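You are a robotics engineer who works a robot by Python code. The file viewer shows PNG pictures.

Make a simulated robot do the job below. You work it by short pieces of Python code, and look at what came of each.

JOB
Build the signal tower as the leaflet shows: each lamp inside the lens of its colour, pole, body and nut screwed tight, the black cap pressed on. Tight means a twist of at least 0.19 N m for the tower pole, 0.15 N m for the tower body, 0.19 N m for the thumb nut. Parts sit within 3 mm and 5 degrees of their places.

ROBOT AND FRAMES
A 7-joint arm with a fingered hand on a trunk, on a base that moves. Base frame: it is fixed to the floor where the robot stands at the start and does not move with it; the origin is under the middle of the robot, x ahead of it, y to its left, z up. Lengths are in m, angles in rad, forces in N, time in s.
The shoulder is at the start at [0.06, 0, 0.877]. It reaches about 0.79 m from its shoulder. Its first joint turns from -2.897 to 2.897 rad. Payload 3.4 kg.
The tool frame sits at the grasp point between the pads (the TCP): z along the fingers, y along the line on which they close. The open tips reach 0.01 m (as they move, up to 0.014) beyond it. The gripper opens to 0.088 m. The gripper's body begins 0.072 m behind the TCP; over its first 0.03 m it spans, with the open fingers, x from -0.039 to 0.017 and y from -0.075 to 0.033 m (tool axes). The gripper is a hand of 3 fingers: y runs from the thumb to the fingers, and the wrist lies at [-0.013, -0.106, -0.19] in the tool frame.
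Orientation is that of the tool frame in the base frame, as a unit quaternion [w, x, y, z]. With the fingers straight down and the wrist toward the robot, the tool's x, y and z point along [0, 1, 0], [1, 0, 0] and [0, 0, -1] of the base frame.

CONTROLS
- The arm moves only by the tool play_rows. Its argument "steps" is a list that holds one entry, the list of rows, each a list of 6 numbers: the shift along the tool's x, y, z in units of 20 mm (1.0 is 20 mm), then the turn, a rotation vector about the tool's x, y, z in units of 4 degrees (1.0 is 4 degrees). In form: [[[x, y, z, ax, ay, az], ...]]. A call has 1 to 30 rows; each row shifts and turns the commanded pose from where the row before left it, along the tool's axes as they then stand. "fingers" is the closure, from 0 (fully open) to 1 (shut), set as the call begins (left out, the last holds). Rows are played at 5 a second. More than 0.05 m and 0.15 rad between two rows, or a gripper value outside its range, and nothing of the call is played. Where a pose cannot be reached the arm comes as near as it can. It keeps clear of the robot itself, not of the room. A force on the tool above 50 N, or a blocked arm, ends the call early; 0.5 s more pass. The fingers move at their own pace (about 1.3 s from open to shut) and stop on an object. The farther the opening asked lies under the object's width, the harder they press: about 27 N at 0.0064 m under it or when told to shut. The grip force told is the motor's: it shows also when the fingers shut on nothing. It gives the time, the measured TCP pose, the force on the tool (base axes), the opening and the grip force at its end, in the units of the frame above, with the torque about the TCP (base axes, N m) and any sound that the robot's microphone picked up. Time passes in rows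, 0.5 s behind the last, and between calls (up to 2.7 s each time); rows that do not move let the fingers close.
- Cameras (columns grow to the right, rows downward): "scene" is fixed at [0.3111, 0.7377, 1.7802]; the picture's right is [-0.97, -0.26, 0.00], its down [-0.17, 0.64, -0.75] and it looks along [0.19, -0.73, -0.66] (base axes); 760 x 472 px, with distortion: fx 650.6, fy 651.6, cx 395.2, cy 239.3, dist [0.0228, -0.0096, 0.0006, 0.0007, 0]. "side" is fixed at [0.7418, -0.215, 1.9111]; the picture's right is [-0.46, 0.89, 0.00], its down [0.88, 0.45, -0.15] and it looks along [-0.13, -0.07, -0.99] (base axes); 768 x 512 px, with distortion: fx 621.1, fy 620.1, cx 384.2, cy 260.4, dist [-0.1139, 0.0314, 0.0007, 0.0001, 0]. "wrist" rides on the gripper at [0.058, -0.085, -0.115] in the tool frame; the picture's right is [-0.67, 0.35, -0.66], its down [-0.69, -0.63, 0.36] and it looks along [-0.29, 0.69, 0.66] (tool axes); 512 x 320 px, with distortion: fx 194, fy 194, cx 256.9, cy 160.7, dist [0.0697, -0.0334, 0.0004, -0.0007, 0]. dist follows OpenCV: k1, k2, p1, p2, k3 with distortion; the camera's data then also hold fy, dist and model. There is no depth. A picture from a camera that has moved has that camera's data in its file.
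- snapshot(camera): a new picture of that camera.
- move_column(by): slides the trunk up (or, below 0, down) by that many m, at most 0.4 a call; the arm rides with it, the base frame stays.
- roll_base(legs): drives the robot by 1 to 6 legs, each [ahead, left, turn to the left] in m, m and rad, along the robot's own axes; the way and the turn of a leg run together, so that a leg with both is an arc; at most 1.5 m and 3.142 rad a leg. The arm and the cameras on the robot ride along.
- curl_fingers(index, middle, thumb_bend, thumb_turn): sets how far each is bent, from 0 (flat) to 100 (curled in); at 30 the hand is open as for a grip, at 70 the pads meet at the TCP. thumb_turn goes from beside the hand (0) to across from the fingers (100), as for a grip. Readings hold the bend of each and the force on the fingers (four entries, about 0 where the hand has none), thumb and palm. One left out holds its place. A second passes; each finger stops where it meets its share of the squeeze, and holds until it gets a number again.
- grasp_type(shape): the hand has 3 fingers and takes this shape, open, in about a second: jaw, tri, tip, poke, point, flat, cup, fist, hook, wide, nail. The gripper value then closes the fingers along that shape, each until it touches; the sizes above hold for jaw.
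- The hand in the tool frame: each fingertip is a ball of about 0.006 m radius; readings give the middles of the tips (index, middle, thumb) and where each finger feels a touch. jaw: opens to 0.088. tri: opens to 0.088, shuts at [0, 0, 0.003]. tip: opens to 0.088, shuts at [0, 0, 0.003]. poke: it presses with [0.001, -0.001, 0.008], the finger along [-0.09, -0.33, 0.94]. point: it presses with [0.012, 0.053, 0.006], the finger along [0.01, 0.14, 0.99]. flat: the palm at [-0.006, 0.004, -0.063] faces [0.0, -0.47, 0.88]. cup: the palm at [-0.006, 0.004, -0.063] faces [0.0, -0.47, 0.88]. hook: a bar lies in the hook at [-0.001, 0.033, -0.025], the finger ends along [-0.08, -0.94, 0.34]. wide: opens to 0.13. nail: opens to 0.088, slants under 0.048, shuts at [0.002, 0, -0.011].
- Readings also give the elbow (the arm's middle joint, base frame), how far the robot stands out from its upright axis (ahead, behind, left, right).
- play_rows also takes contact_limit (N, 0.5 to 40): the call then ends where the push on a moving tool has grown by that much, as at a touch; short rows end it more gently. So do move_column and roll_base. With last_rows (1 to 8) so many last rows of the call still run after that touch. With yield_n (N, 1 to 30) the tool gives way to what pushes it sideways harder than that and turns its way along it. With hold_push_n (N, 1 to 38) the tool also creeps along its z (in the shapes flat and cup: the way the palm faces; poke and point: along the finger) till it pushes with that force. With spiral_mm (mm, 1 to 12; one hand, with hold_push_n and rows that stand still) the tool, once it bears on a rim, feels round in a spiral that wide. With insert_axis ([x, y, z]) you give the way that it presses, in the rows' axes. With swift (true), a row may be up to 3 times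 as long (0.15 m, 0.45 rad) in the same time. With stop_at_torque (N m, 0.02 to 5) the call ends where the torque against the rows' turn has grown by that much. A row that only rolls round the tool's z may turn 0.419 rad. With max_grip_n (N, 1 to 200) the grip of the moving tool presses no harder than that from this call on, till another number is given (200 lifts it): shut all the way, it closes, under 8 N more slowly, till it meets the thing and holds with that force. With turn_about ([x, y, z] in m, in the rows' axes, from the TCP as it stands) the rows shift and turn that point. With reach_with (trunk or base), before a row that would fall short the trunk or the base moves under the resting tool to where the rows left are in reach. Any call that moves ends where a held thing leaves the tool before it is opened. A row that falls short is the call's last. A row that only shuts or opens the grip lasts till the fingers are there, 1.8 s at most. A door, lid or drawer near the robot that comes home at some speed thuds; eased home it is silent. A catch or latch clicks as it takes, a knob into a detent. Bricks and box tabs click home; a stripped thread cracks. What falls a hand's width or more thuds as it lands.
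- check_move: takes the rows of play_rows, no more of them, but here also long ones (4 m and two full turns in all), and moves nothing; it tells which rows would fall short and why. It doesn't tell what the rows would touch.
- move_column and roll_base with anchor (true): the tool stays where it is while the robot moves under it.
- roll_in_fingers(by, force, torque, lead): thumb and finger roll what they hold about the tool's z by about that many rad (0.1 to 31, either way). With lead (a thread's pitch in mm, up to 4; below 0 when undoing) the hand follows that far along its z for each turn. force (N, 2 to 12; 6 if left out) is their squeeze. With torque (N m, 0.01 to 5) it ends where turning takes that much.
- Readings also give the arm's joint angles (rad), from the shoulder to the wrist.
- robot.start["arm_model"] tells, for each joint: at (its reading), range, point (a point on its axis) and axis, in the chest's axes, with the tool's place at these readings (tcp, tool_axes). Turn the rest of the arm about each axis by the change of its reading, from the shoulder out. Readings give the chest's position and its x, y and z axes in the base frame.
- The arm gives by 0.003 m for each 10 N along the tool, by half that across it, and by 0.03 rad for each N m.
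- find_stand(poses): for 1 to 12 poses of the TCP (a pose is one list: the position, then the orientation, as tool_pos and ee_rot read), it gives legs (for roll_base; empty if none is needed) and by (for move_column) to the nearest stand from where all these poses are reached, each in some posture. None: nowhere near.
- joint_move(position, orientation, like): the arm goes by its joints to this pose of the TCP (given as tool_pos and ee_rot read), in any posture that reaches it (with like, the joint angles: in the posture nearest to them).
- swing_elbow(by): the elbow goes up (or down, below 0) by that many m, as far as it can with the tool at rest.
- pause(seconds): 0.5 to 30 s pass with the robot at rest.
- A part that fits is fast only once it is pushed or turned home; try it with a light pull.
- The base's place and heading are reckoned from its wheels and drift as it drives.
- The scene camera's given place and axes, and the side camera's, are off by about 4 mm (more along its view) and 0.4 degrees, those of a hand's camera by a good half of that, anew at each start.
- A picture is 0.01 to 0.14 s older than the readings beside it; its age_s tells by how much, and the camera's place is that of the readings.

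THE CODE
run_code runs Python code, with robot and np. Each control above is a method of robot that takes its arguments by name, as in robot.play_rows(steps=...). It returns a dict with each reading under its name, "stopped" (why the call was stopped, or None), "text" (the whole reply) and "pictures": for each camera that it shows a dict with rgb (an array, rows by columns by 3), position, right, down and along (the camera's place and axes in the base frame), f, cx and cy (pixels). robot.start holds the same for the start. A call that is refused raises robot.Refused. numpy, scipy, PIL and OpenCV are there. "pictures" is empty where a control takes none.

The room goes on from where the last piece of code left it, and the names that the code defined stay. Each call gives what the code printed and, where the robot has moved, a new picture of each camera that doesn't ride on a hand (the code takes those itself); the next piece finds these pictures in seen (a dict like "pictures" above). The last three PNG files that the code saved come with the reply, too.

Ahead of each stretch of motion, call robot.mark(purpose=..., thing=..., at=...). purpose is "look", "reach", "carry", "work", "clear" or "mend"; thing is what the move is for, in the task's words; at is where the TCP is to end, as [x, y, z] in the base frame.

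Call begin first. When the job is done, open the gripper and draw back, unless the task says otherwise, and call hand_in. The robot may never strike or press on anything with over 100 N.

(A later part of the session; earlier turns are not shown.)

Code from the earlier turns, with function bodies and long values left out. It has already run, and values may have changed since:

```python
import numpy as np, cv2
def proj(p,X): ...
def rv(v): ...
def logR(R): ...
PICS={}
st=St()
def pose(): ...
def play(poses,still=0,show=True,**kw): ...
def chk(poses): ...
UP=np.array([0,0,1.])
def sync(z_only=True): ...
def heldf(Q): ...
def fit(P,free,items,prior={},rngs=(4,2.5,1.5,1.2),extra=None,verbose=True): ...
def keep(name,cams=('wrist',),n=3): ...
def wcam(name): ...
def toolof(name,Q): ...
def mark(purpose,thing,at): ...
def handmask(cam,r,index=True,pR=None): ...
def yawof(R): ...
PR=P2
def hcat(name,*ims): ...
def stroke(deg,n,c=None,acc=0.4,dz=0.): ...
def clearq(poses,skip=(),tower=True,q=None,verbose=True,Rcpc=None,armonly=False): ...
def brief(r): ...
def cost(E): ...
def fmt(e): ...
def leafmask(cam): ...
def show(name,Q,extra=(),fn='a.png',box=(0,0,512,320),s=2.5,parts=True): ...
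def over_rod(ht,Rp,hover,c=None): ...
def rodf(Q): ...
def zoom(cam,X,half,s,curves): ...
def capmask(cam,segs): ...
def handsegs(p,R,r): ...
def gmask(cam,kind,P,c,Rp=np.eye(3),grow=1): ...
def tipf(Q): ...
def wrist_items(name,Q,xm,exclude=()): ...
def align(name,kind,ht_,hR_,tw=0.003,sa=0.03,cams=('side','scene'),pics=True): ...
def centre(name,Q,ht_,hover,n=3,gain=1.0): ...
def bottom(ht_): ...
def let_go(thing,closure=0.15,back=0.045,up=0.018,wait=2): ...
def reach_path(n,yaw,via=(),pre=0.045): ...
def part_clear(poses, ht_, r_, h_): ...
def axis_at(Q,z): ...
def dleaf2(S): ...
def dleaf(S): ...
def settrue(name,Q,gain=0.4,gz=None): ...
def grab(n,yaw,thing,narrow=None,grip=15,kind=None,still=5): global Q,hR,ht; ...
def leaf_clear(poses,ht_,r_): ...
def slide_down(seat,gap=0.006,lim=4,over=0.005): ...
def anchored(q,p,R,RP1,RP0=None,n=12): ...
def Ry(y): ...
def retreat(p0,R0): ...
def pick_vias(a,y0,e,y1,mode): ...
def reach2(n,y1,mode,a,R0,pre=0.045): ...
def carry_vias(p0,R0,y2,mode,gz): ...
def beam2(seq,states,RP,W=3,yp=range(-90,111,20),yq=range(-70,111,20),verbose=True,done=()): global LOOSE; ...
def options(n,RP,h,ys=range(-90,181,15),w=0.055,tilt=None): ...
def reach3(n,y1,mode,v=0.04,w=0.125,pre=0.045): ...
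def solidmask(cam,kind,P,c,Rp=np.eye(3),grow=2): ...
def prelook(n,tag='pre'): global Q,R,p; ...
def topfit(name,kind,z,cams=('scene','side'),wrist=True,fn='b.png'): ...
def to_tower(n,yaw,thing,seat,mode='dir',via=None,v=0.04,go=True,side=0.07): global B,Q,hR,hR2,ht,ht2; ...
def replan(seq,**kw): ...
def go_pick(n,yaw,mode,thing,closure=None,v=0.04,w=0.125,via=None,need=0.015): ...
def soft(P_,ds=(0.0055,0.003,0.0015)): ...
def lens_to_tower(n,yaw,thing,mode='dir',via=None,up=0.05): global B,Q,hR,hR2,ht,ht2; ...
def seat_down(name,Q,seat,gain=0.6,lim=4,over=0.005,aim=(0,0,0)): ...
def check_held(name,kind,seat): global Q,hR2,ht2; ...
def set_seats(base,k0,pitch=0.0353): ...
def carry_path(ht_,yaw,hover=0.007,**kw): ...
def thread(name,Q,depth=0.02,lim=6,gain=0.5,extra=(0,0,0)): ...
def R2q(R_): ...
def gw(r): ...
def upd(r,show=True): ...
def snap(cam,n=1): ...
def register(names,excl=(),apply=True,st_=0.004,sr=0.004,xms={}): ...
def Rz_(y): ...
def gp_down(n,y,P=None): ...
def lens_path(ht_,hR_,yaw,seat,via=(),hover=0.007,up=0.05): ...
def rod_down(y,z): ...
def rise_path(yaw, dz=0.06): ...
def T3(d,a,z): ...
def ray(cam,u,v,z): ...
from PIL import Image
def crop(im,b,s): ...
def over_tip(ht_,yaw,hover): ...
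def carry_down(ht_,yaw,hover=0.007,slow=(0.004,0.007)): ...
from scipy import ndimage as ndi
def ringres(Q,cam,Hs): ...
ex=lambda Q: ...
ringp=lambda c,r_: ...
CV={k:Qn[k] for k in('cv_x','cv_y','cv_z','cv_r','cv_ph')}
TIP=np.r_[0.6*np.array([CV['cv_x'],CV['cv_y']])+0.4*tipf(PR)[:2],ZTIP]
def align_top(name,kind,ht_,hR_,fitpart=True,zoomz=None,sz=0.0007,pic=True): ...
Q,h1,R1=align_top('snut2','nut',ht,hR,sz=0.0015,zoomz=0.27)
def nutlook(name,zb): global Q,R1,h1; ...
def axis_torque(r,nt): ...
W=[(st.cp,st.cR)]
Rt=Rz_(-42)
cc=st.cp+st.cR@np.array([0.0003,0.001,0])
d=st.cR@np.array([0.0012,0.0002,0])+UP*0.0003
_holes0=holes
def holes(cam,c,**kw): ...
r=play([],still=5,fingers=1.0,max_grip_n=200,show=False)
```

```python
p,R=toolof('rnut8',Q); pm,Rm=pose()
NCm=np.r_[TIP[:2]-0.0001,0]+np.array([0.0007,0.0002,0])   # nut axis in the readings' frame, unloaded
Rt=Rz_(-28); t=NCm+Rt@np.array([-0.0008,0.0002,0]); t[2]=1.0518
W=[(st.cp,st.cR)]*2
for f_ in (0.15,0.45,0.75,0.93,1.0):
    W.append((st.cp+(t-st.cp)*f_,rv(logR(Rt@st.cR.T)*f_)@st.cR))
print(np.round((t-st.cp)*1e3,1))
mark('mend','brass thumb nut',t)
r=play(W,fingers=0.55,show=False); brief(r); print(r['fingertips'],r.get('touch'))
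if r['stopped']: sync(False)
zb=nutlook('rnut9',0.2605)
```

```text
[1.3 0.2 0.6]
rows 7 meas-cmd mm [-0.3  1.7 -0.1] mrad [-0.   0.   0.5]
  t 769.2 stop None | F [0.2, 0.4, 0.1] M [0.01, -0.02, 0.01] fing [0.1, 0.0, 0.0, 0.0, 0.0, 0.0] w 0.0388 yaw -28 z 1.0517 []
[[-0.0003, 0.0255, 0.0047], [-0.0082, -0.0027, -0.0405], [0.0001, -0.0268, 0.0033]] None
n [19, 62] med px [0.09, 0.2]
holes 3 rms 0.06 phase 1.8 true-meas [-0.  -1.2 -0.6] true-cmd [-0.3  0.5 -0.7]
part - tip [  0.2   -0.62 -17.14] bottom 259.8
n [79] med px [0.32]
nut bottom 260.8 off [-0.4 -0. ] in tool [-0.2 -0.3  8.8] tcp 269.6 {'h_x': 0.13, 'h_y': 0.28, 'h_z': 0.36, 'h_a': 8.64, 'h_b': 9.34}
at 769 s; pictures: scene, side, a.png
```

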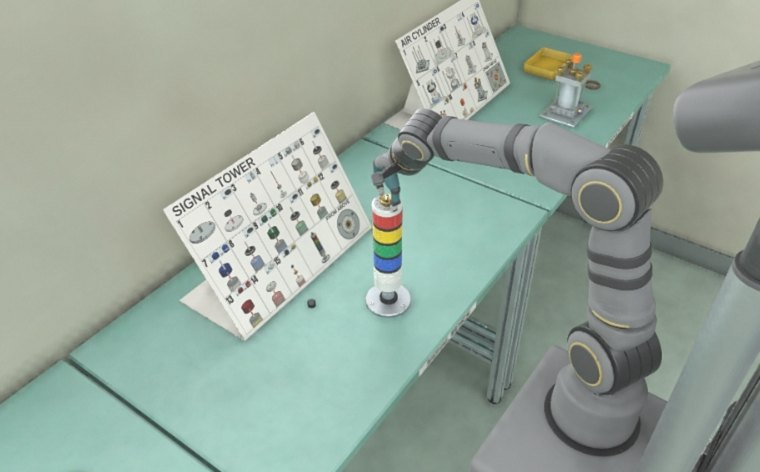

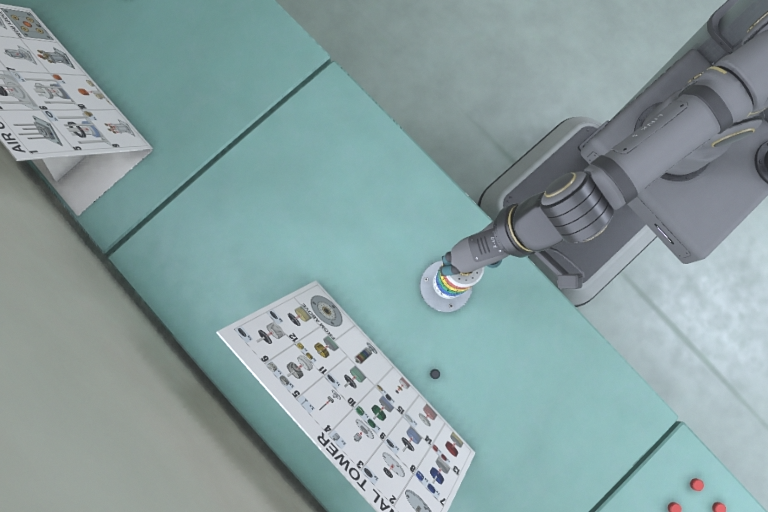

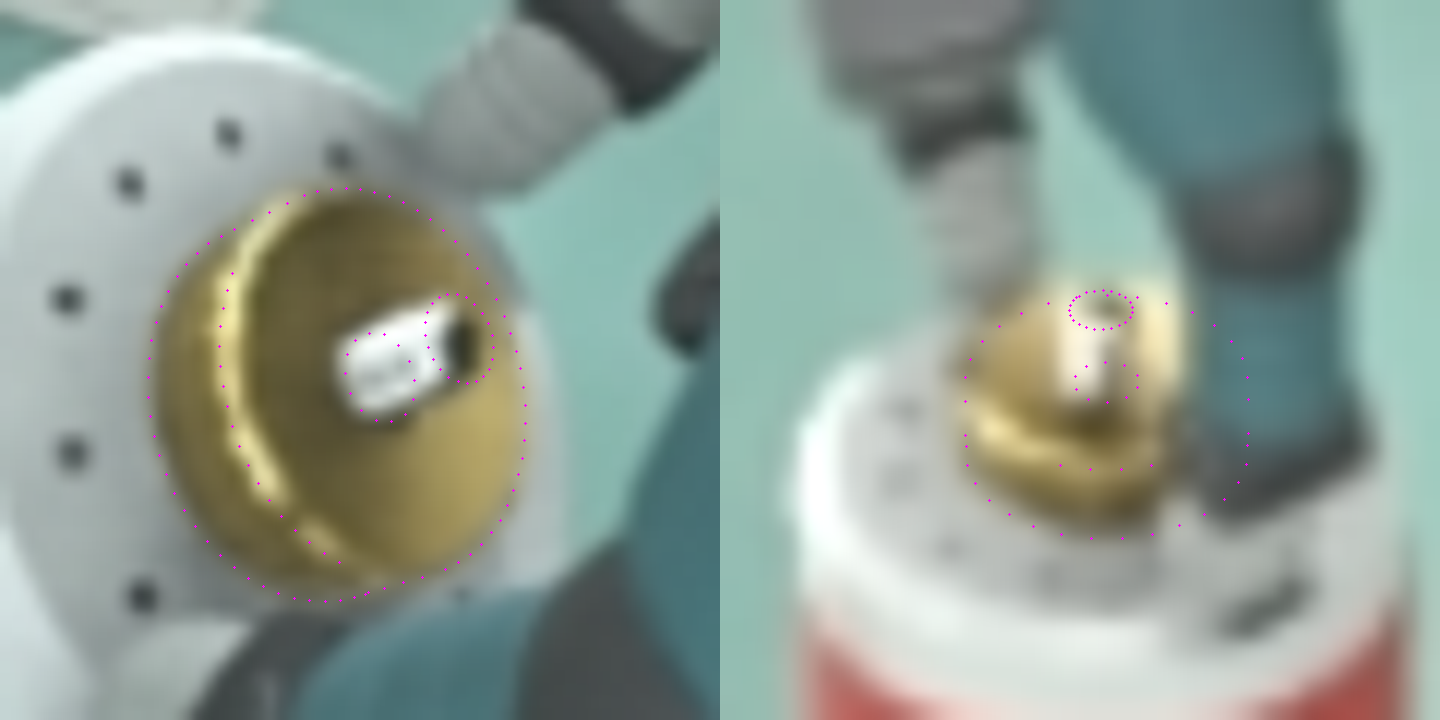

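```python
mark('work','brass thumb nut',st.cp)
r=play([],still=7,fingers=1.0,max_grip_n=200,show=False); brief(r); print(r['fingertips'],r.get('touch'),r['grip_force'],r.get('mean force'))
if not r['stopped'] and abs(r['fingertips'][0][0])<0.002:
    c=st.cp+st.cR@np.array([0.0,-0.0003,0]); y0=yawof(pose()[1])
    r=play(stroke(-10,6,c=c,acc=0.7,dz=-0.001),show=False); brief(r); print(r['fingertips'],r.get('touch'),r['grip_force'],r.get('mean force'),'turned %.1f'%(y0-yawof(pose()[1])))
    print(axis_torque(r,(0.0,0.0)))
if r['stopped']: sync(False)
zb=nutlook('tnut5',0.2605)
```

```text
rows 7 meas-cmd mm [-0.5  1.8 -0.1] mrad [-0.   0.   0.5]
  t 772.0 stop None | F [-1.2, 1.4, 0.2] M [-0.01, 0.0, 0.01] fing [13.4, 0.0, 0.0, 0.0, 15.4, 0.1] w 0.0224 yaw -28 z 1.0517 []
[[-0.0001, 0.0159, 0.0038], [-0.0072, -0.0033, -0.0461], [0.0009, -0.0165, 0.0019]] [[0.0003, 0.0131, 0.003], None, [0.0003, -0.0126, 0.0018]] 19.4 [-0.51, 0.77, 0.28]
rows 6 meas-cmd mm [2.3 2.  1.4] mrad [-4.1 -7.4  4.3]
  t 773.7 stop None | F [1.8, 4.0, 0.0] M [0.02, -0.02, 0.15] fing [25.8, 0.1, 0.1, 0.1, 25.7, 0.0] w 0.0196 yaw -38 z 1.0522 []
[[0.0015, 0.0147, 0.0033], [-0.0073, -0.002, -0.0485], [-0.004, -0.0166, 0.0013]] [[0.0006, 0.0124, 0.0028], None, [-0.003, -0.0133, 0.0015]] 27.2 None turned 9.8
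(np.float64(0.15), array([ 3.6592, -2.4188, -0.003 ]))
n [20, 62] med px [0.14, 0.18]
holes 3 rms 0.04 phase 1.5 true-meas [ 0.3  0.2 -1.4] true-cmd [ 2.5  2.2 -0. ]
part - tip [  0.17   0.52 -17.22] bottom 259.7
n [39] med px [0.26]
nut bottom 260.6 off [-0.1 -0. ] in tool [-3.1 -0.2  8.7] tcp 269.3 {'h_x': 0.19, 'h_y': 0.29, 'h_z': 0.41, 'h_a': 9.09, 'h_b': 9.62}
at 774 s; pictures: scene, side, a.png
```

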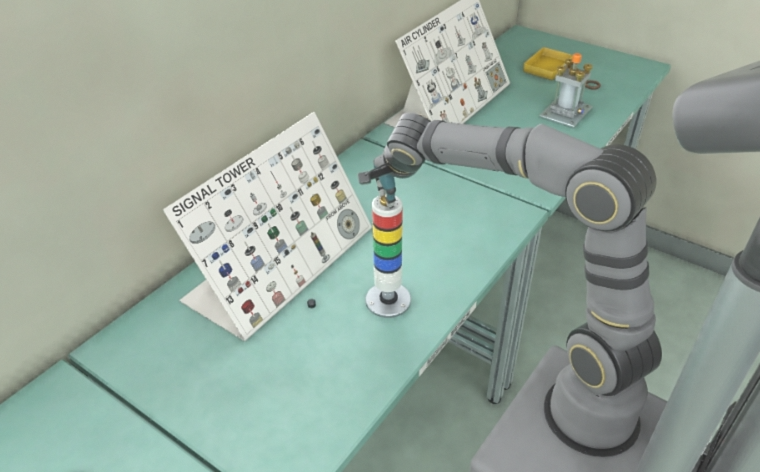

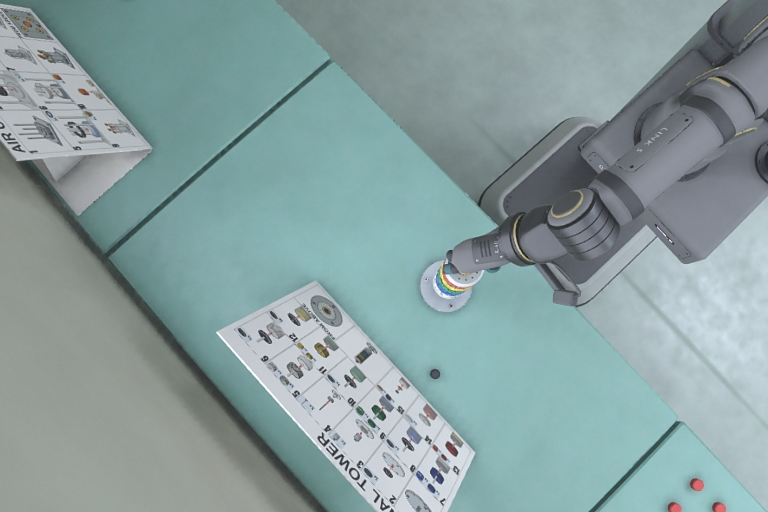

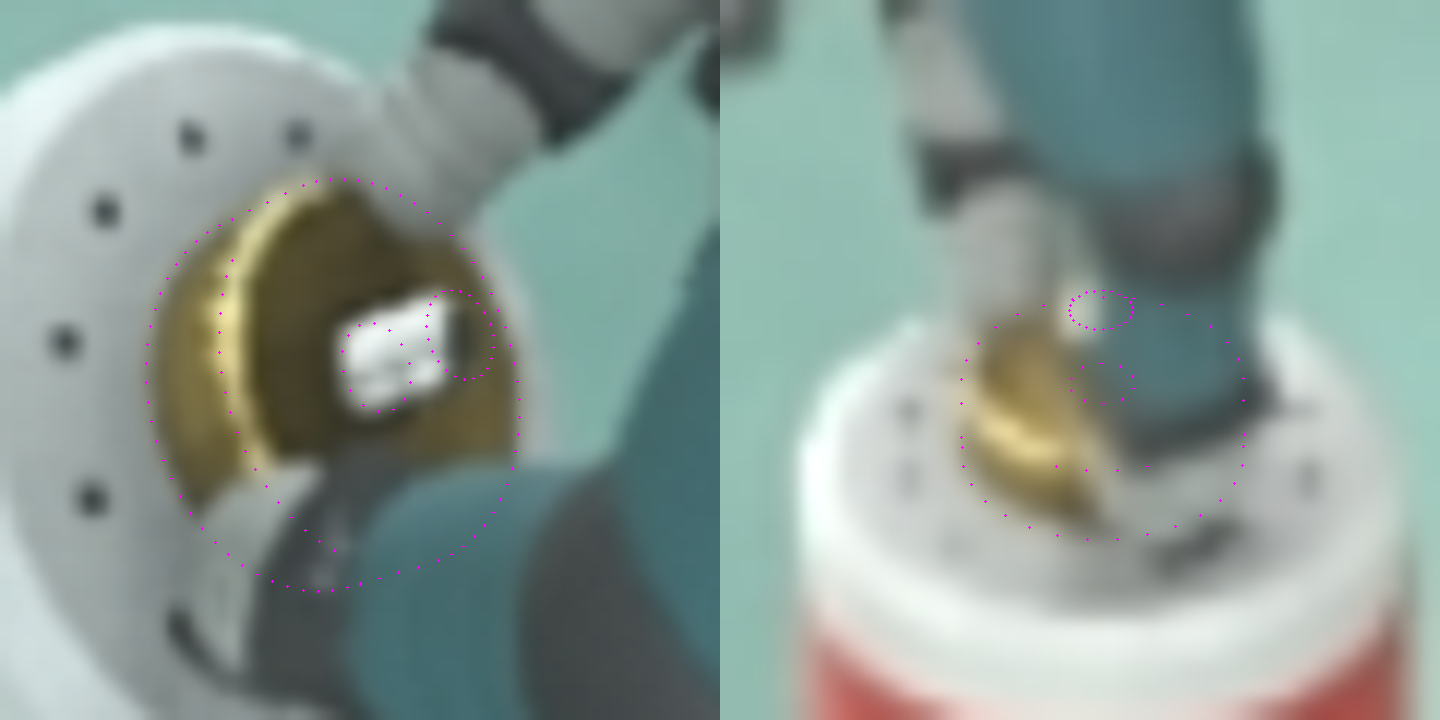

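```python
y0=yawof(pose()[1])
S_=stroke(-9,6,c=c,acc=0.7,dz=-0.0015); S_=[(p_-R_[:,0]*0.0015*(i+1)/6,R_) for i,(p_,R_) in enumerate(S_)]
r=play(S_,still=1,show=False); brief(r); print(r['fingertips'],r.get('touch'),r['grip_force'],r.get('mean force'),'turned %.1f'%(y0-yawof(pose()[1])))
if r['stopped']: sync(False)
zb=nutlook('tnut6',0.2605); p,R=toolof('tnut6',Q); print(axis_torque(r,R.T@(heldf(Q)[0]-p)))
```

```text
rows 7 meas-cmd mm [-0.8  0.1  2. ] mrad [-4.3 -9.   6.6]
  t 775.3 stop None | F [2.8, 2.3, 2.6] M [-0.02, 0.02, 0.2] fing [25.2, 0.0, 0.1, 0.0, 26.3, 0.0] w 0.0198 yaw -47 z 1.0513 []
[[0.0012, 0.015, 0.0032], [-0.0073, -0.002, -0.0485], [0.0015, -0.0161, 0.0022]] [[0.0006, 0.0124, 0.0038], None, [0.0017, -0.0135, 0.0017]] 27.5 None turned 8.9
n [20, 62] med px [0.12, 0.31]
holes 3 rms 0.02 phase 0.4 true-meas [ 1.   0.2 -0.5] true-cmd [0.2 0.3 1.5]
part - tip [  1.19   0.19 -16.89] bottom 260.0
n [39] med px [0.29]
nut bottom 260.9 off [-0.2 -0. ] in tool [ 1.2 -0.5  8.5] tcp 269.4 {'h_x': 0.19, 'h_y': 0.29, 'h_z': 0.42, 'h_a': 9.33, 'h_b': 9.5}
(np.float64(0.20043674832970776), array([ 3.501 , -0.9771, -2.5843]))
at 775 s; pictures: scene, side, a.png
```

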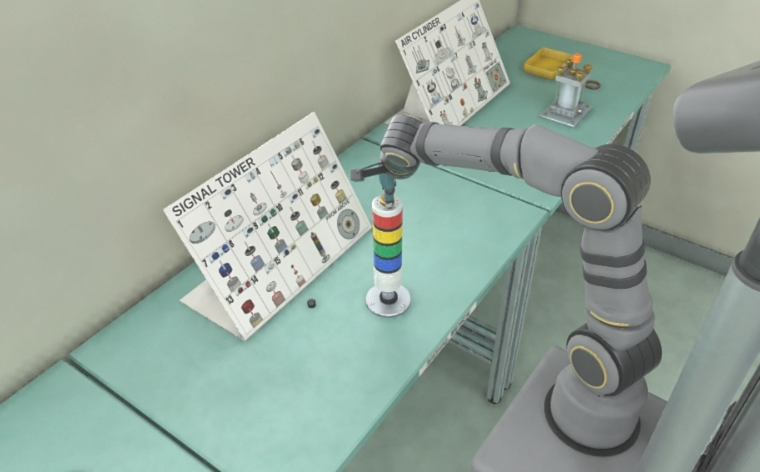

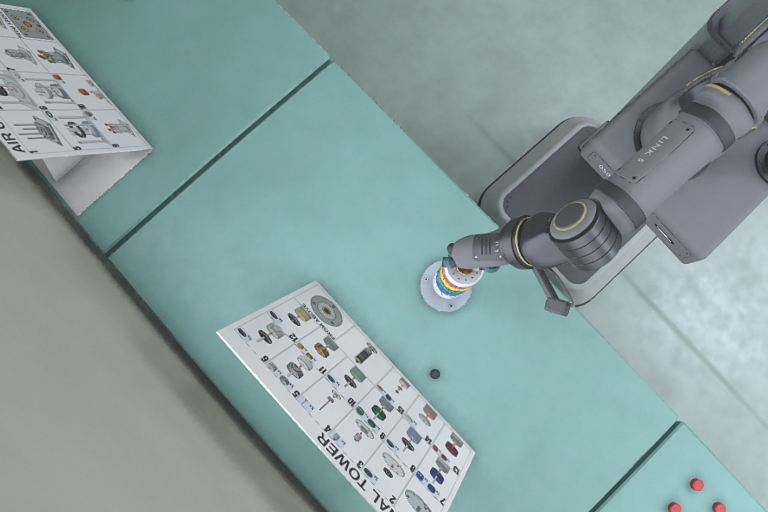

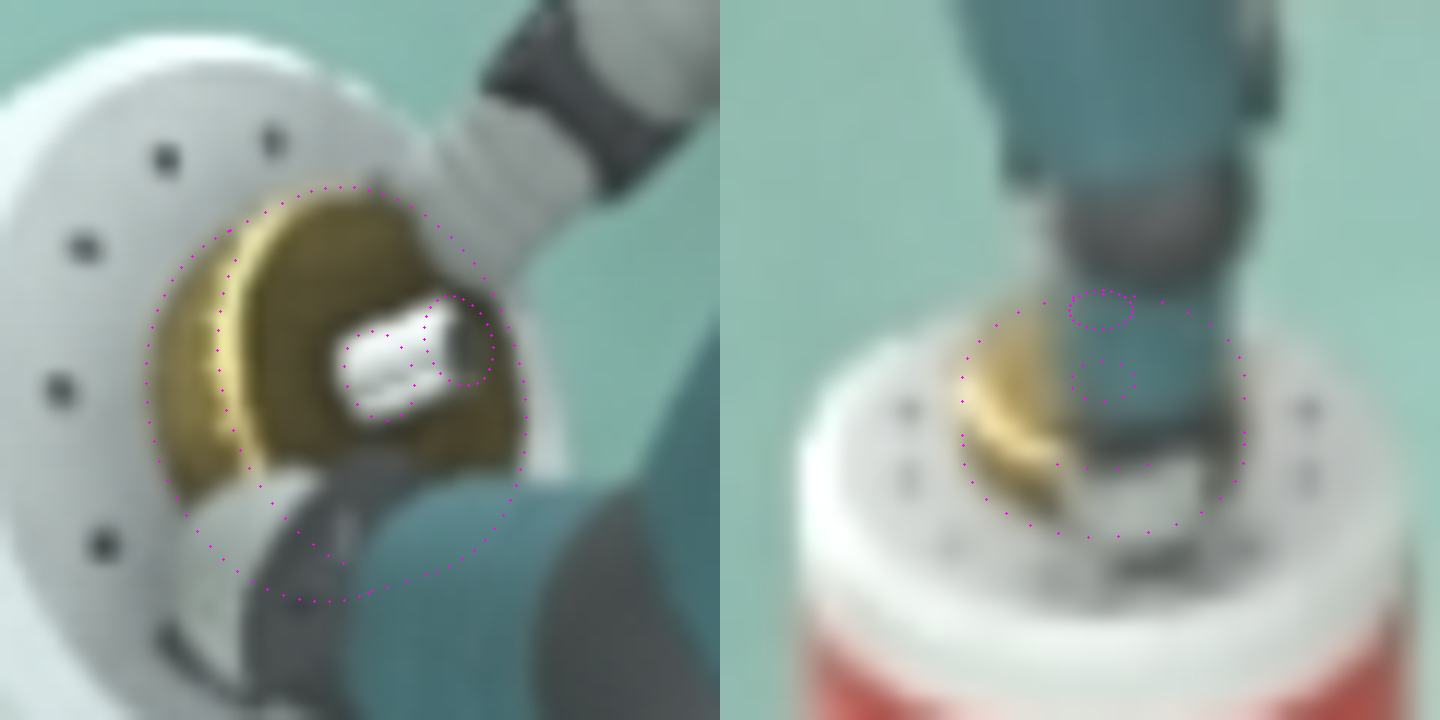

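```python
for i in range(3):
    r=upd(robot.pause(seconds=0.5),False); brief(r); print(r['fingertips'],r.get('touch'),r.get('mean force'))
print({k:round(v*1e3,1) for k,v in PR.items() if k[:3] in('po_','ps_','bo_')})
```

```text
t 775.8 stop None | F [1.6, 2.8, 2.9] M [0.01, -0.01, 0.16] fing [24.1, 0.0, 0.0, 0.0, 25.6, 0.1] w 0.0198 yaw -47 z 1.0501 []
[[0.0012, 0.015, 0.0032], [-0.0073, -0.002, -0.0485], [0.0029, -0.0161, 0.0029]] [[0.0015, 0.0133, 0.0034], None, [0.0031, -0.0128, 0.0026]] [1.39, 1.37, 2.77]
  t 776.3 stop None | F [2.4, 1.2, 2.7] M [0.01, 0.05, 0.15] fing [24.3, 0.0, 0.1, 0.0, 25.7, 0.0] w 0.0198 yaw -47 z 1.0501 []
[[0.0012, 0.015, 0.0032], [-0.0073, -0.002, -0.0485], [0.0029, -0.0161, 0.0029]] [[0.0008, 0.0126, 0.0027], None, [0.0033, -0.0128, 0.0017]] [1.2, 1.73, 2.5]
  t 776.8 stop None | F [3.0, 1.9, 2.9] M [0.01, 0.0, 0.19] fing [24.6, 0.0, 0.0, 0.0, 25.8, 0.1] w 0.0195 yaw -47 z 1.0501 []
[[0.0004, 0.0149, 0.0038], [-0.0073, -0.002, -0.0485], [0.0029, -0.0161, 0.0029]] [[0.0003, 0.0135, 0.0023], None, [0.0029, -0.0132, 0.0013]] [1.57, 1.97, 2.52]
{'po_r': 12.3, 'po_h': 35.3, 'ps_r': 4.8, 'ps_h': 43.4, 'bo_r': 28.1, 'bo_h': 22.8, 'bo_s': 24.1, 'bo_t': 25.4, 'po_z': 15.3}
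at 777 s; pictures: scene, side
```

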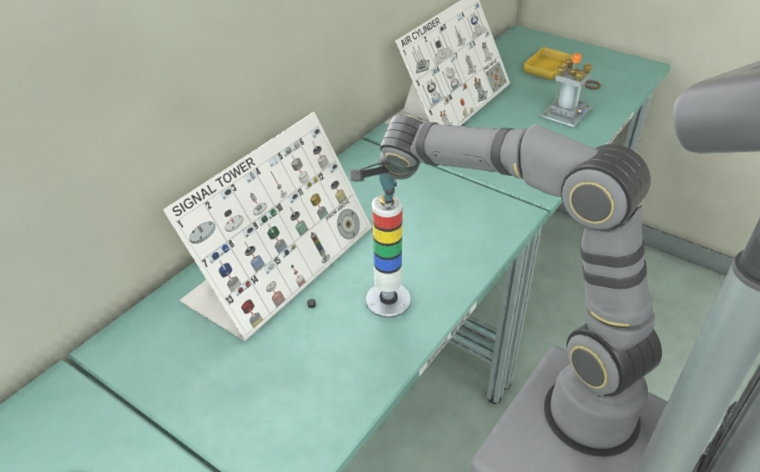

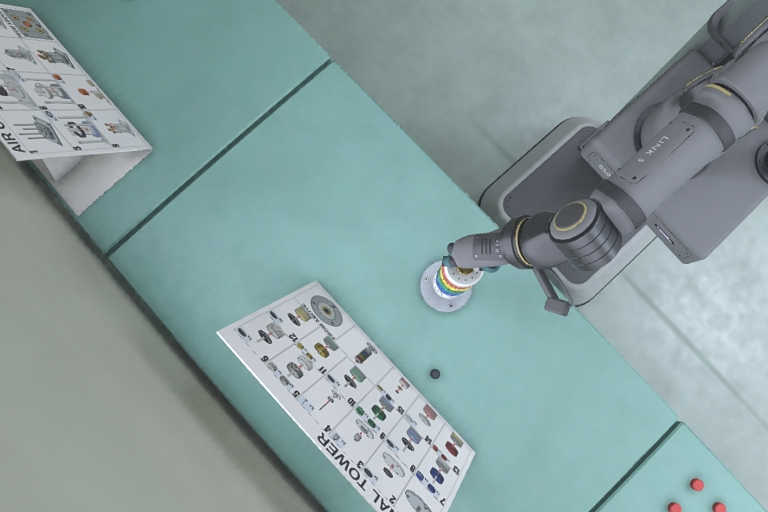

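```python
c=st.cp+st.cR@np.array([0.001,-0.0005,0]); y0=yawof(pose()[1])
S_=stroke(-36,28,c=c,acc=0.6,dz=-0.0004); clearq(S_,armonly=True); assert chk(S_)
r=play(S_,stop_at_torque=0.10,show=False); brief(r); print(r['fingertips'],r.get('touch'),r['grip_force'],r.get('mean force'),'turned %.1f'%(y0-yawof(pose()[1])))
if r['stopped']: sync(False)
CV['cv_ph']=np.radians(0.)
zb=nutlook('tnut7',0.2605); p,R=toolof('tnut7',Q); print(axis_torque(r,R.T@(heldf(Q)[0]-p)))
```

```text
n 28 err 0 lim 0.61(j6) step 0.03 q [ 0.15  0.38  0.26  1.4  -0.76  1.4   1.67] sw -6 | trod 48(r27,s14), tower 64(r27,s14), leaf 257(r0,s1), cap 286(r27,s6)
every row is in reach
rows 28 meas-cmd mm [-3.2  2.3  0.8] mrad [-1.8  2.2 -2.5]
  t 782.8 stop None | F [-11.9, 6.9, 2.6] M [0.01, 0.02, 0.09] fing [19.6, 0.1, 0.1, 0.0, 26.5, 0.1] w 0.0182 yaw -83 z 1.0497 []
[[-0.0004, 0.0138, 0.0022], [-0.0073, -0.002, -0.0485], [-0.0017, -0.0144, 0.0023]] [[0.0014, 0.0115, 0.0026], None, [0.0004, -0.0124, 0.0022]] 27.1 None turned 36.4
n [0, 63] med px [None, 0.21]
holes 4 rms 0.07 phase 0.4 true-meas [-0.6 -1.4  0.4] true-cmd [-3.9  1.   1.2]
part - tip [ -0.58  -0.67 -16.53] bottom 260.4
n [57] med px [0.22]
nut bottom 260.5 off [ 0.1 -0.1] in tool [ 5.6 -0.9  8.1] tcp 268.7 {'h_x': 0.21, 'h_y': 0.23, 'h_z': 0.39, 'h_a': 9.36, 'h_b': 9.02}
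(np.float64(0.05582510706488983), array([-13.1574,  -4.0221,  -2.5858]))
at 783 s; pictures: scene, side, a.png
```

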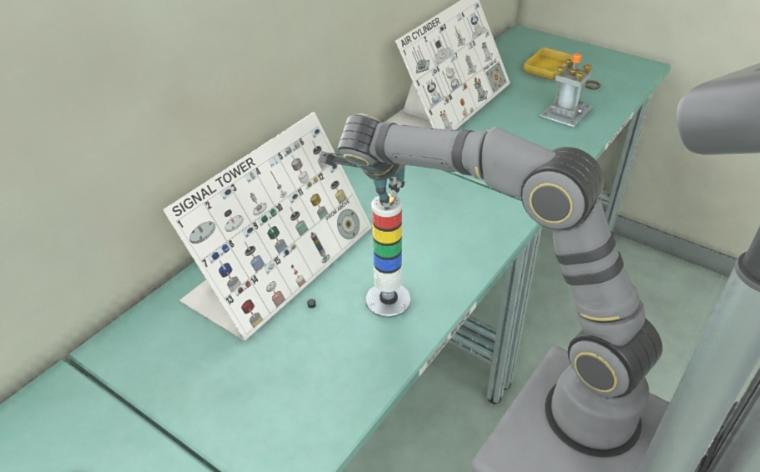

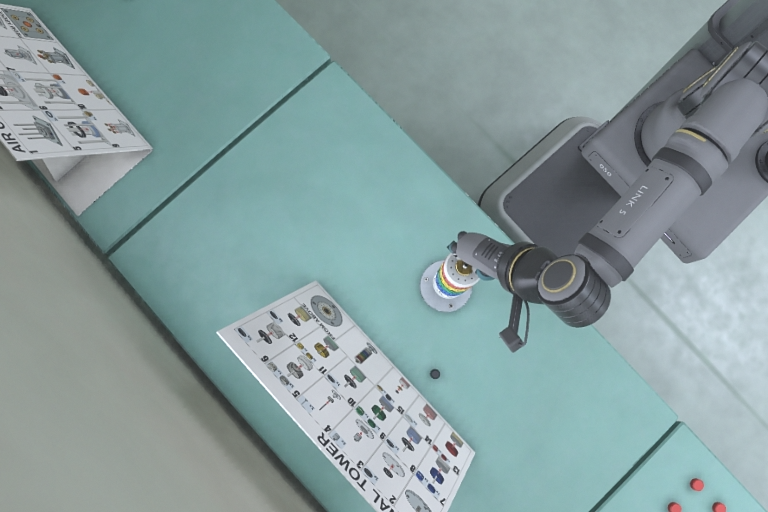

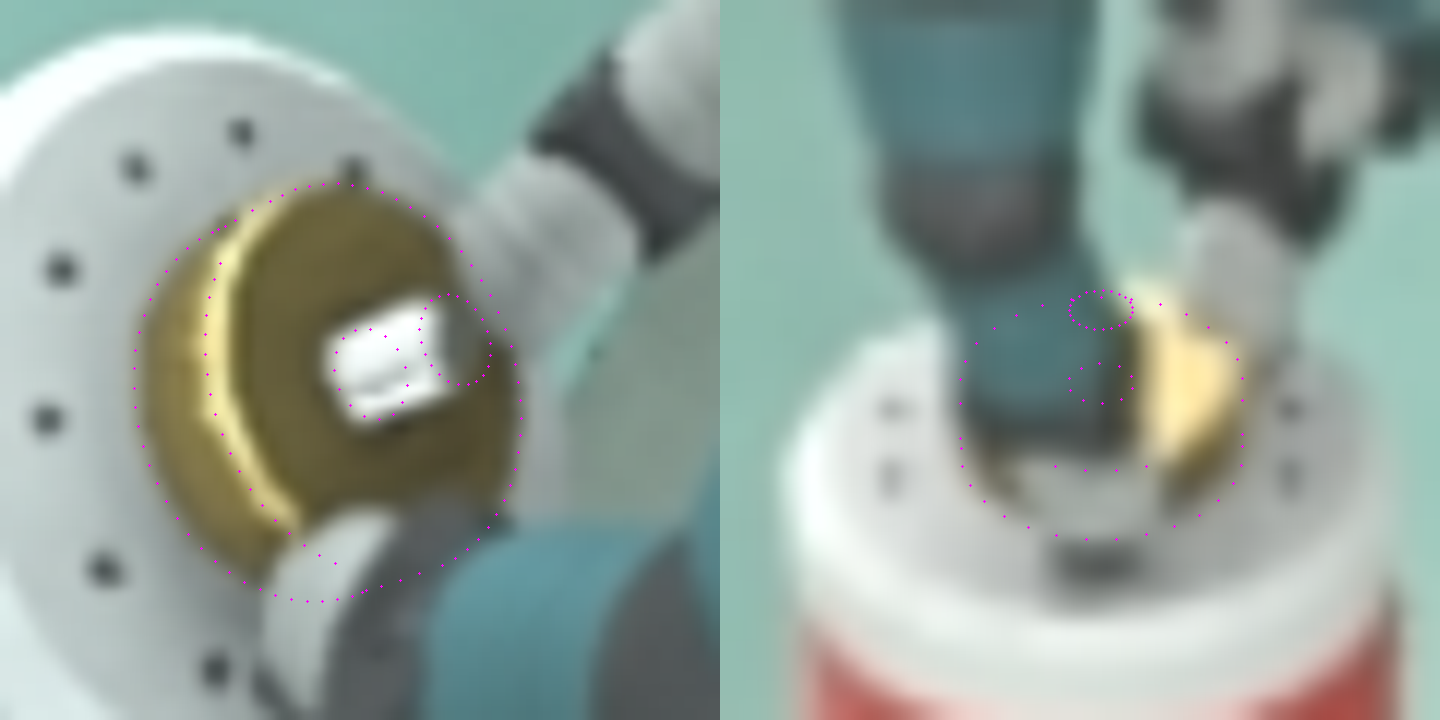

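```python
for k,v in PICS.items():
    r_=v.get('r') if isinstance(v,dict) else None
    if r_ and r_['time_s']<420 and max(r_['finger forces'])>3:
        print(k,r_['time_s'],r_.get('shape'),'M',r_['moment'],'F',r_['contact_force'],'ff',r_['finger forces'],'w',r_['grip_width'],r_['fingertips'][0],r_['fingertips'][2],r_.get('touch'))
print(list(PICS)[:60])
```

```text
gripWasher 16.8 tip M [-0.02, 0.0, -0.04] F [-0.5, -0.2, 0.1] ff [7.0, 0.1, 0.0, 0.1, 6.9, 0.1] w 0.0341 [0.0001, 0.0209, 0.0033] [0.0003, -0.0251, 0.0022] [[0.0004, 0.0172, 0.0028], None, [0.0001, -0.0204, 0.0021]]
overStud 19.4 tip M [-0.03, 0.03, -0.03] F [0.1, 1.3, -0.8] ff [7.3, 0.0, 0.1, 0.1, 7.3, 0.1] w 0.033 [0.0001, 0.0209, 0.0033] [-0.0002, -0.0239, 0.0022] [[-0.0002, 0.0169, 0.0031], None, [0.0003, -0.0203, 0.0023]]
overStud2 20.8 tip M [-0.02, -0.04, -0.01] F [0.4, 1.0, -0.4] ff [7.4, 0.0, 0.1, 0.0, 7.4, 0.0] w 0.033 [0.0001, 0.0209, 0.0033] [0.0005, -0.0241, 0.0018] [[0.0004, 0.0186, 0.0033], None, [0.0015, -0.0194, 0.002]]
washerDown 23.7 tip M [-0.04, -0.06, 0.0] F [0.0, -0.4, 1.8] ff [9.7, 0.0, 0.0, 0.1, 7.9, 0.1] w 0.0328 [0.0001, 0.0209, 0.0033] [0.0005, -0.0241, 0.0018] [[0.0011, 0.0186, 0.005], None, [0.0007, -0.0195, 0.0018]]
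gripPole 31.1 tip M [-0.01, -0.03, 0.02] F [0.0, 0.1, 0.4] ff [10.7, 0.1, 0.0, 0.1, 10.9, 0.0] w 0.0208 [-0.0007, 0.0135, 0.0036] [0.0008, -0.018, 0.0019] [[0.0003, 0.0099, 0.0032], None, [0.0002, -0.0145, 0.0018]]
poleOver 33.4 tip M [-0.02, -0.02, 0.0] F [-0.2, 0.2, 0.8] ff [10.4, 0.1, 0.1, 0.0, 10.9, 0.0] w 0.0182 [-0.0007, 0.0135, 0.0036] [0.0007, -0.0174, 0.003] [[0.0007, 0.01, 0.0034], None, [0.0012, -0.0142, 0.0021]]
poleOn 36.0 tip M [0.01, 0.03, 0.0] F [-1.1, 0.2, -1.5] ff [10.9, 0.1, 0.0, 0.0, 11.5, 0.0] w 0.0189 [-0.0003, 0.0139, 0.0022] [-0.0012, -0.0188, 0.002] [[0.0008, 0.0109, 0.0036], None, [-0.0002, -0.0145, 0.0023]]
poleTurn3 138.7 tip M [0.06, -0.01, 0.01] F [-1.2, -3.1, 1.6] ff [0.0, 3.2, 0.0, 0.0, 0.1, 0.1] w 0.044 [0.0002, 0.0284, 0.0028] [0.0, -0.0287, 0.002] [None, [-0.0043, 0.0005, -0.0207], None]
gripBody2 157.9 jaw M [0.0, 0.02, -0.01] F [-0.1, 0.4, 0.1] ff [12.5, 6.9, 0.0, 0.0, 19.4, 0.0] w 0.0475 [0.0047, 0.0281, 0.003] [0.0001, -0.033, 0.0029] [[0.0054, 0.0254, 0.0033], [-0.0095, 0.025, 0.0041], [0.0, -0.0296, 0.0034]]
bodyOver 163.5 jaw M [-0.02, -0.01, -0.02] F [0.4, -0.6, -1.0] ff [13.2, 6.6, 0.0, 0.0, 19.8, 0.0] w 0.0467 [0.0066, 0.0286, 0.0033] [0.0001, -0.033, 0.0029] [[0.0052, 0.0251, 0.003], [-0.0089, 0.0243, 0.0037], [-0.0002, -0.0295, 0.0034]]
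bodyOn 165.6 jaw M [0.05, 0.0, -0.03] F [-0.8, 1.3, -1.2] ff [13.4, 6.4, 0.1, 0.0, 19.2, 0.0] w 0.0467 [0.0066, 0.0286, 0.0033] [0.0001, -0.033, 0.0029] [[0.0058, 0.0245, 0.0031], [-0.0086, 0.0242, 0.0044], [0.0012, -0.0299, 0.003]]
bodyOn2 182.6 jaw M [0.03, -0.01, 0.04] F [-0.7, 1.6, 6.0] ff [13.8, 6.8, 0.0, 0.0, 19.3, 0.0] w 0.0447 [0.0056, 0.0271, 0.0031] [0.0009, -0.0344, 0.0011] [[0.0051, 0.0247, 0.0038], [-0.0069, 0.0249, 0.0044], [0.0006, -0.0308, 0.0032]]
bodyTurn1 189.0 jaw M [-0.05, 0.06, 0.05] F [-3.1, 0.5, 1.3] ff [12.2, 6.3, 0.0, 0.0, 18.9, 0.1] w 0.0437 [0.0062, 0.027, 0.0029] [0.0, -0.0344, 0.0019] [[0.0044, 0.0237, 0.0024], [-0.0086, 0.0241, 0.0041], [-0.0008, -0.0305, 0.0032]]
rodRoll1 221.2 tip M [-0.03, -0.04, 0.02] F [0.8, -3.9, 0.1] ff [8.4, 0.1, 0.0, 0.0, 0.0, 0.0] w 0.0 [0.0016, 0.0005, 0.0026] [-0.0032, -0.0012, 0.0006] [[0.002, 0.0001, 0.002], None, None]
bodyE2 239.8 tip M [-0.05, 0.03, 0.04] F [0.2, -1.7, 0.7] ff [9.2, 0.1, 0.0, 0.0, 8.2, 0.1] w 0.0487 [0.0001, 0.0292, 0.0032] [0.0001, -0.0336, 0.0026] [[0.0002, 0.0248, 0.0031], None, [0.0001, -0.0287, 0.0023]]
gLampW 336.1 tip M [0.02, 0.01, 0.0] F [0.3, 0.2, -1.0] ff [5.3, 0.0, 0.0, 0.0, 5.5, 0.0] w 0.0204 [-0.0003, 0.0145, 0.003] [0.0006, -0.0192, 0.0029] [[-0.0002, 0.0113, 0.0038], None, [0.001, -0.016, 0.0034]]
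oLampW 340.3 tip M [-0.03, 0.01, -0.01] F [-0.2, -0.2, -0.7] ff [13.2, 0.0, 0.0, 0.1, 13.5, 0.1] w 0.0185 [-0.0003, 0.0145, 0.003] [0.0013, -0.0176, 0.0018] [[0.0002, 0.0112, 0.0034], None, [0.0014, -0.0131, 0.0029]]
oLampW2 341.3 tip M [0.01, 0.01, 0.02] F [0.2, -0.3, 0.4] ff [13.3, 0.0, 0.1, 0.1, 13.4, 0.0] w 0.0185 [-0.0003, 0.0145, 0.003] [-0.0003, -0.0178, 0.0019] [[0.001, 0.0111, 0.0041], None, [0.0003, -0.0139, 0.0033]]
oLampW3 343.3 tip M [0.01, -0.03, -0.02] F [0.0, -1.3, 0.0] ff [13.0, 0.0, 0.0, 0.0, 13.7, 0.1] w 0.0186 [-0.0003, 0.0145, 0.003] [0.0012, -0.0176, 0.002] [[0.0005, 0.0112, 0.004], None, [0.0018, -0.0138, 0.0031]]
oLampW4 345.4 tip M [0.05, 0.03, -0.01] F [-0.5, 1.2, 0.8] ff [14.0, 0.1, 0.0, 0.1, 14.0, 0.0] w 0.0182 [-0.0003, 0.0145, 0.003] [0.0003, -0.0175, 0.0021] [[0.0001, 0.0114, 0.0041], None, [0.0002, -0.0141, 0.0026]]
dLampW 349.4 tip M [0.02, 0.03, -0.01] F [-0.9, -0.1, 3.2] ff [12.9, 0.1, 0.1, 0.0, 13.7, 0.0] w 0.0181 [-0.0003, 0.0145, 0.003] [-0.0009, -0.0184, 0.003] [[0.0015, 0.0115, 0.0039], None, [0.0019, -0.0132, 0.0031]]
oLensW 363.3 tip M [0.01, 0.01, 0.0] F [0.5, 0.8, -0.2] ff [13.5, 0.0, 0.0, 0.1, 13.5, 0.1] w 0.051 [0.0002, 0.0307, 0.0038] [-0.0006, -0.0314, 0.0032] [[-0.0001, 0.0286, 0.0037], None, [0.0001, -0.0268, 0.0033]]
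dLensW 365.3 tip M [0.04, -0.03, 0.01] F [-0.2, 0.9, 1.4] ff [14.2, 0.0, 0.0, 0.1, 13.9, 0.0] w 0.0504 [0.0002, 0.0307, 0.0038] [0.0016, -0.0308, 0.0035] [[-0.0006, 0.0284, 0.0028], None, [0.0008, -0.0267, 0.0035]]
dLensW2 367.2 tip M [0.02, -0.01, -0.02] F [0.1, -0.7, 2.9] ff [13.9, 0.0, 0.0, 0.1, 13.9, 0.1] w 0.0504 [0.0002, 0.0307, 0.0038] [0.0016, -0.0308, 0.0035] [[0.0001, 0.0278, 0.0042], None, [0.0001, -0.0266, 0.0037]]
dLensW3 369.3 tip M [-0.02, 0.02, -0.01] F [0.6, -0.6, 2.2] ff [13.9, 0.0, 0.0, 0.1, 14.0, 0.0] w 0.0503 [0.0002, 0.0307, 0.0038] [-0.0004, -0.031, 0.0037] [[0.0001, 0.0281, 0.0034], None, [-0.0004, -0.0267, 0.0033]]
gdisc1 378.7 tip M [0.03, -0.03, -0.02] F [-0.8, -0.8, 0.2] ff [12.2, 0.0, 0.0, 0.1, 12.1, 0.0] w 0.0503 [0.0003, 0.0301, 0.0031] [0.0, -0.0339, 0.0032] [[0.0014, 0.0271, 0.0035], None, [0.0009, -0.0285, 0.0035]]
oDisc1 383.3 tip M [0.0, -0.03, -0.01] F [-0.5, -0.4, -0.6] ff [14.0, 0.0, 0.0, 0.0, 13.9, 0.0] w 0.0486 [0.0003, 0.0287, 0.003] [0.0008, -0.0317, 0.0029] [[0.0001, 0.0269, 0.0027], None, [0.0008, -0.0287, 0.003]]
tDisc1 385.6 tip M [-0.04, -0.02, -0.04] F [0.2, 0.3, -0.5] ff [14.3, 0.0, 0.0, 0.1, 14.2, 0.1] w 0.0485 [0.0003, 0.0287, 0.003] [0.0008, -0.0317, 0.0029] [[0.0003, 0.0272, 0.0027], None, [0.0002, -0.0289, 0.0028]]
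dDisc1 389.8 tip M [0.0, 0.05, 0.02] F [0.3, -1.0, 2.6] ff [13.9, 0.0, 0.0, 0.0, 14.8, 0.0] w 0.0482 [0.0007, 0.0291, 0.0027] [0.0, -0.033, 0.0021] [[0.001, 0.0265, 0.0034], None, [0.0006, -0.0295, 0.0025]]
glampB 398.3 tip M [-0.01, -0.02, 0.04] F [0.2, -0.4, 0.2] ff [13.7, 0.0, 0.1, 0.1, 13.5, 0.0] w 0.0197 [-0.0005, 0.0142, 0.0032] [0.0002, -0.018, 0.0019] [[-0.0004, 0.0104, 0.0027], None, [-0.0005, -0.0134, 0.0023]]
olampB 401.2 tip M [-0.01, -0.04, -0.03] F [0.1, -0.7, 1.0] ff [13.6, 0.1, 0.1, 0.0, 13.6, 0.0] w 0.0197 [-0.0005, 0.0142, 0.0032] [0.0002, -0.018, 0.0019] [[0.0005, 0.0107, 0.0032], None, [0.0006, -0.0134, 0.0025]]
dlampB 407.9 tip M [0.01, -0.03, 0.02] F [-0.3, -0.9, 1.5] ff [13.5, 0.0, 0.1, 0.1, 13.8, 0.1] w 0.0188 [0.0004, 0.0151, 0.0033] [0.0012, -0.0171, 0.0019] [[0.0, 0.0123, 0.0029], None, [-0.0001, -0.0134, 0.0031]]
glensB 419.0 tip M [0.01, 0.0, -0.01] F [0.6, -0.2, -0.4] ff [14.2, 0.0, 0.0, 0.0, 14.2, 0.0] w 0.0495 [-0.0004, 0.0293, 0.0035] [-0.0002, -0.0317, 0.0033] [[0.0006, 0.0273, 0.0032], None, [-0.0002, -0.0281, 0.0036]]
['start', 'col', 'standA', 'preWasher', 'lowWasher', 'lowWasher2', 'gripWasher', 'overStud', 'overStud2', 'washerDown', 'prePole', 'lowPole', 'gripPole', 'poleOver', 'poleOn', 'poleTurn1', 'poleTurn2', 'poleTurn3', 'preBody', 'lowBody', 'gripBody', 'gripBody2', 'bodyOver', 'bodyOn', 'bodyOn2', 'bodyTurn1', 'preRod', 'lowRod', 'rodRoll1', 'bodyS2', 'bodyE2', 'bodyS3', 'bodyS4', 'bodyS5', 'bodyS5b', 'bodyS6', 'bodyS7', 'prelampW', 'lowLampW', 'gLampW', 'oLampW', 'oLampW2', 'oLampW3', 'oLampW4', 'dLampW', 'prelensW', 'rodFree', 'llensW', 'glensW', 'oLensW', 'dLensW', 'dLensW2', 'dLensW3', 'predisc1', 'ldisc1', 'gdisc1', 'oDisc1', 'tDisc1', 'dDisc1', 'c_disc1']
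at 783 s; pictures: none, as the robot has not moved
```

```python
ims=[]
for nm in ('prePole','gripPole'):
    cam=PICS[nm]['wrist']; ims.append(crop(cam['rgb'],(190,150,290,250),6))
ims.append(crop(PICS['poleTurn3']['wrist']['rgb'],(190,150,290,250),6))
hcat('a.png',*ims)
ims=[crop(PICS[nm]['wrist']['rgb'],(222,170,272,230),8) for nm in ('rnut7','rnut9','tnut5','tnut6')]
hcat('b.png',*ims)
```

```text
at 783 s; pictures: a.png, b.png
```

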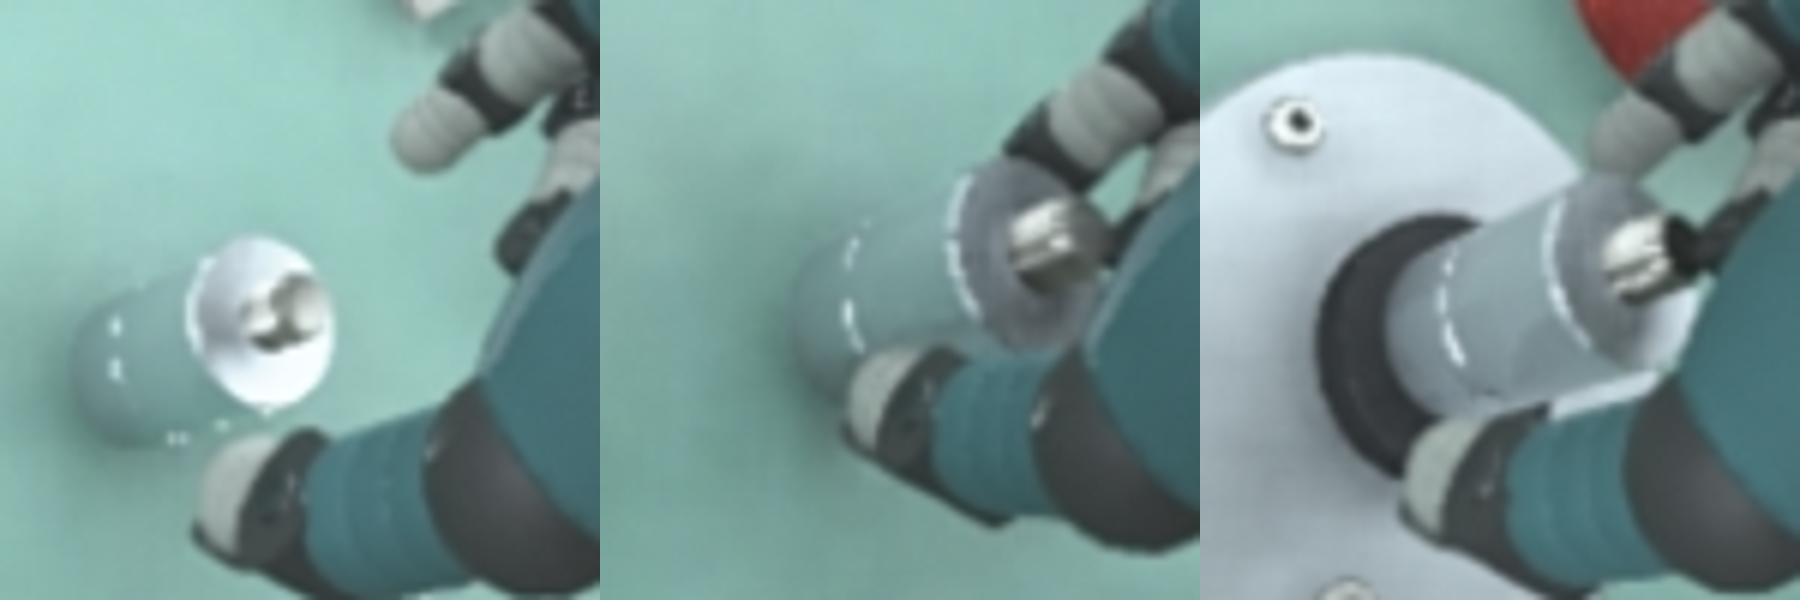

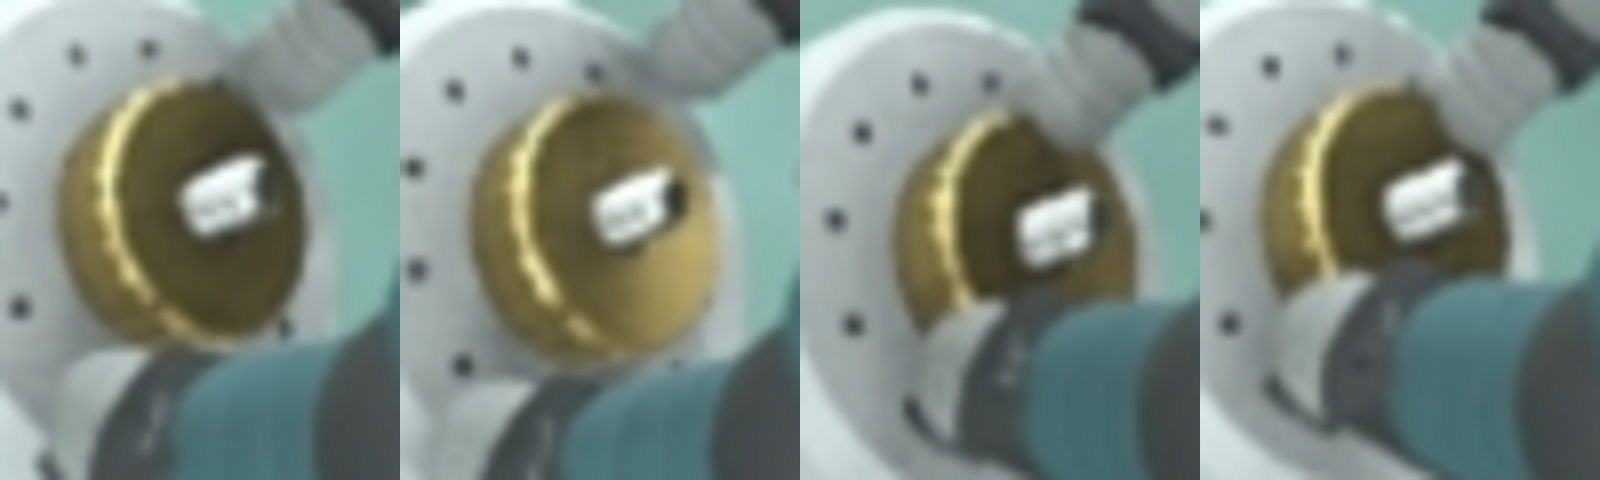

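```python
keep('tnut7b',cams=('wrist',),n=24)
def nutpose(name):
    p,R=toolof(name,PR); zb=0.2606
    Q,_,_=align_top(name,'nut',R.T@(np.r_[TIP[:2],PR['zt']+zb]-p),R.T,fitpart=False,pic=False)
    cw=wcam(name); r_=PICS[name]['r']; Q.update(h_x=TIP[0],h_y=TIP[1],h_z=PR['zt']+zb,h_a=0.,h_b=0.)
    rm=capmask(cw(Q),[(np.r_[TIP[:2],PR['zt']+zb+0.008],TIP,0.004,0.004)])
    Q=fit(Q,['h_x','h_y','h_z'],[(cw,'nut',heldf,handmask(cw(Q),r_,True)|rm)],{'h_x':0.0003,'h_y':0.0003,'h_z':0.003},rngs=(3,2,1.5,1.2),verbose=False)
    return cw(Q),heldf(Q)[0]
import io,contextlib
tiles=[];sides=[]
for nm,ph_ in (('rnut3',8.5),('rnut5',3.4),('rnut7',1.7),('rnut9',1.8),('tnut6',0.4),('tnut7b',0.4)):
    CV['cv_ph']=np.radians(ph_)
    with contextlib.redirect_stdout(io.StringIO()): cam,c0=nutpose(nm)
    gx=np.linspace(-0.016,0.016,280); X,Y=np.meshgrid(gx,-gx); P3=np.c_[c0[0]+X.ravel(),c0[1]+Y.ravel(),np.full(X.size,c0[2]+0.0079)]
    uv=proj(cam,P3).astype(np.float32); im=cam['rgb'].astype(np.float32).mean(2); hp=im/ndi.gaussian_filter(im,1.5)
    w=cv2.remap(hp,uv[:,0].reshape(X.shape),uv[:,1].reshape(X.shape),cv2.INTER_CUBIC)
    tiles.append(Image.fromarray(np.clip(128+(w-1)*1500,0,255).astype(np.uint8)).convert('RGB'))
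    A_,Z_=np.meshgrid(np.radians(np.linspace(0,270,1080)),np.linspace(0.009,0,90)); P3=np.c_[c0[0]+0.0129*np.cos(A_.ravel()),c0[1]+0.0129*np.sin(A_.ravel()),c0[2]+Z_.ravel()]
    uv=proj(cam,P3).astype(np.float32); w=cv2.remap(cam['rgb'].astype(np.float32),uv[:,0].reshape(A_.shape),uv[:,1].reshape(A_.shape),cv2.INTER_CUBIC); sides.append(np.clip(w,0,255).astype(np.uint8))
CV['cv_ph']=np.radians(0.4)
hcat('a.png',*tiles); Image.fromarray(np.vstack(sides)).save('b.png')
```

```text
at 783 s; pictures: a.png, b.png
```

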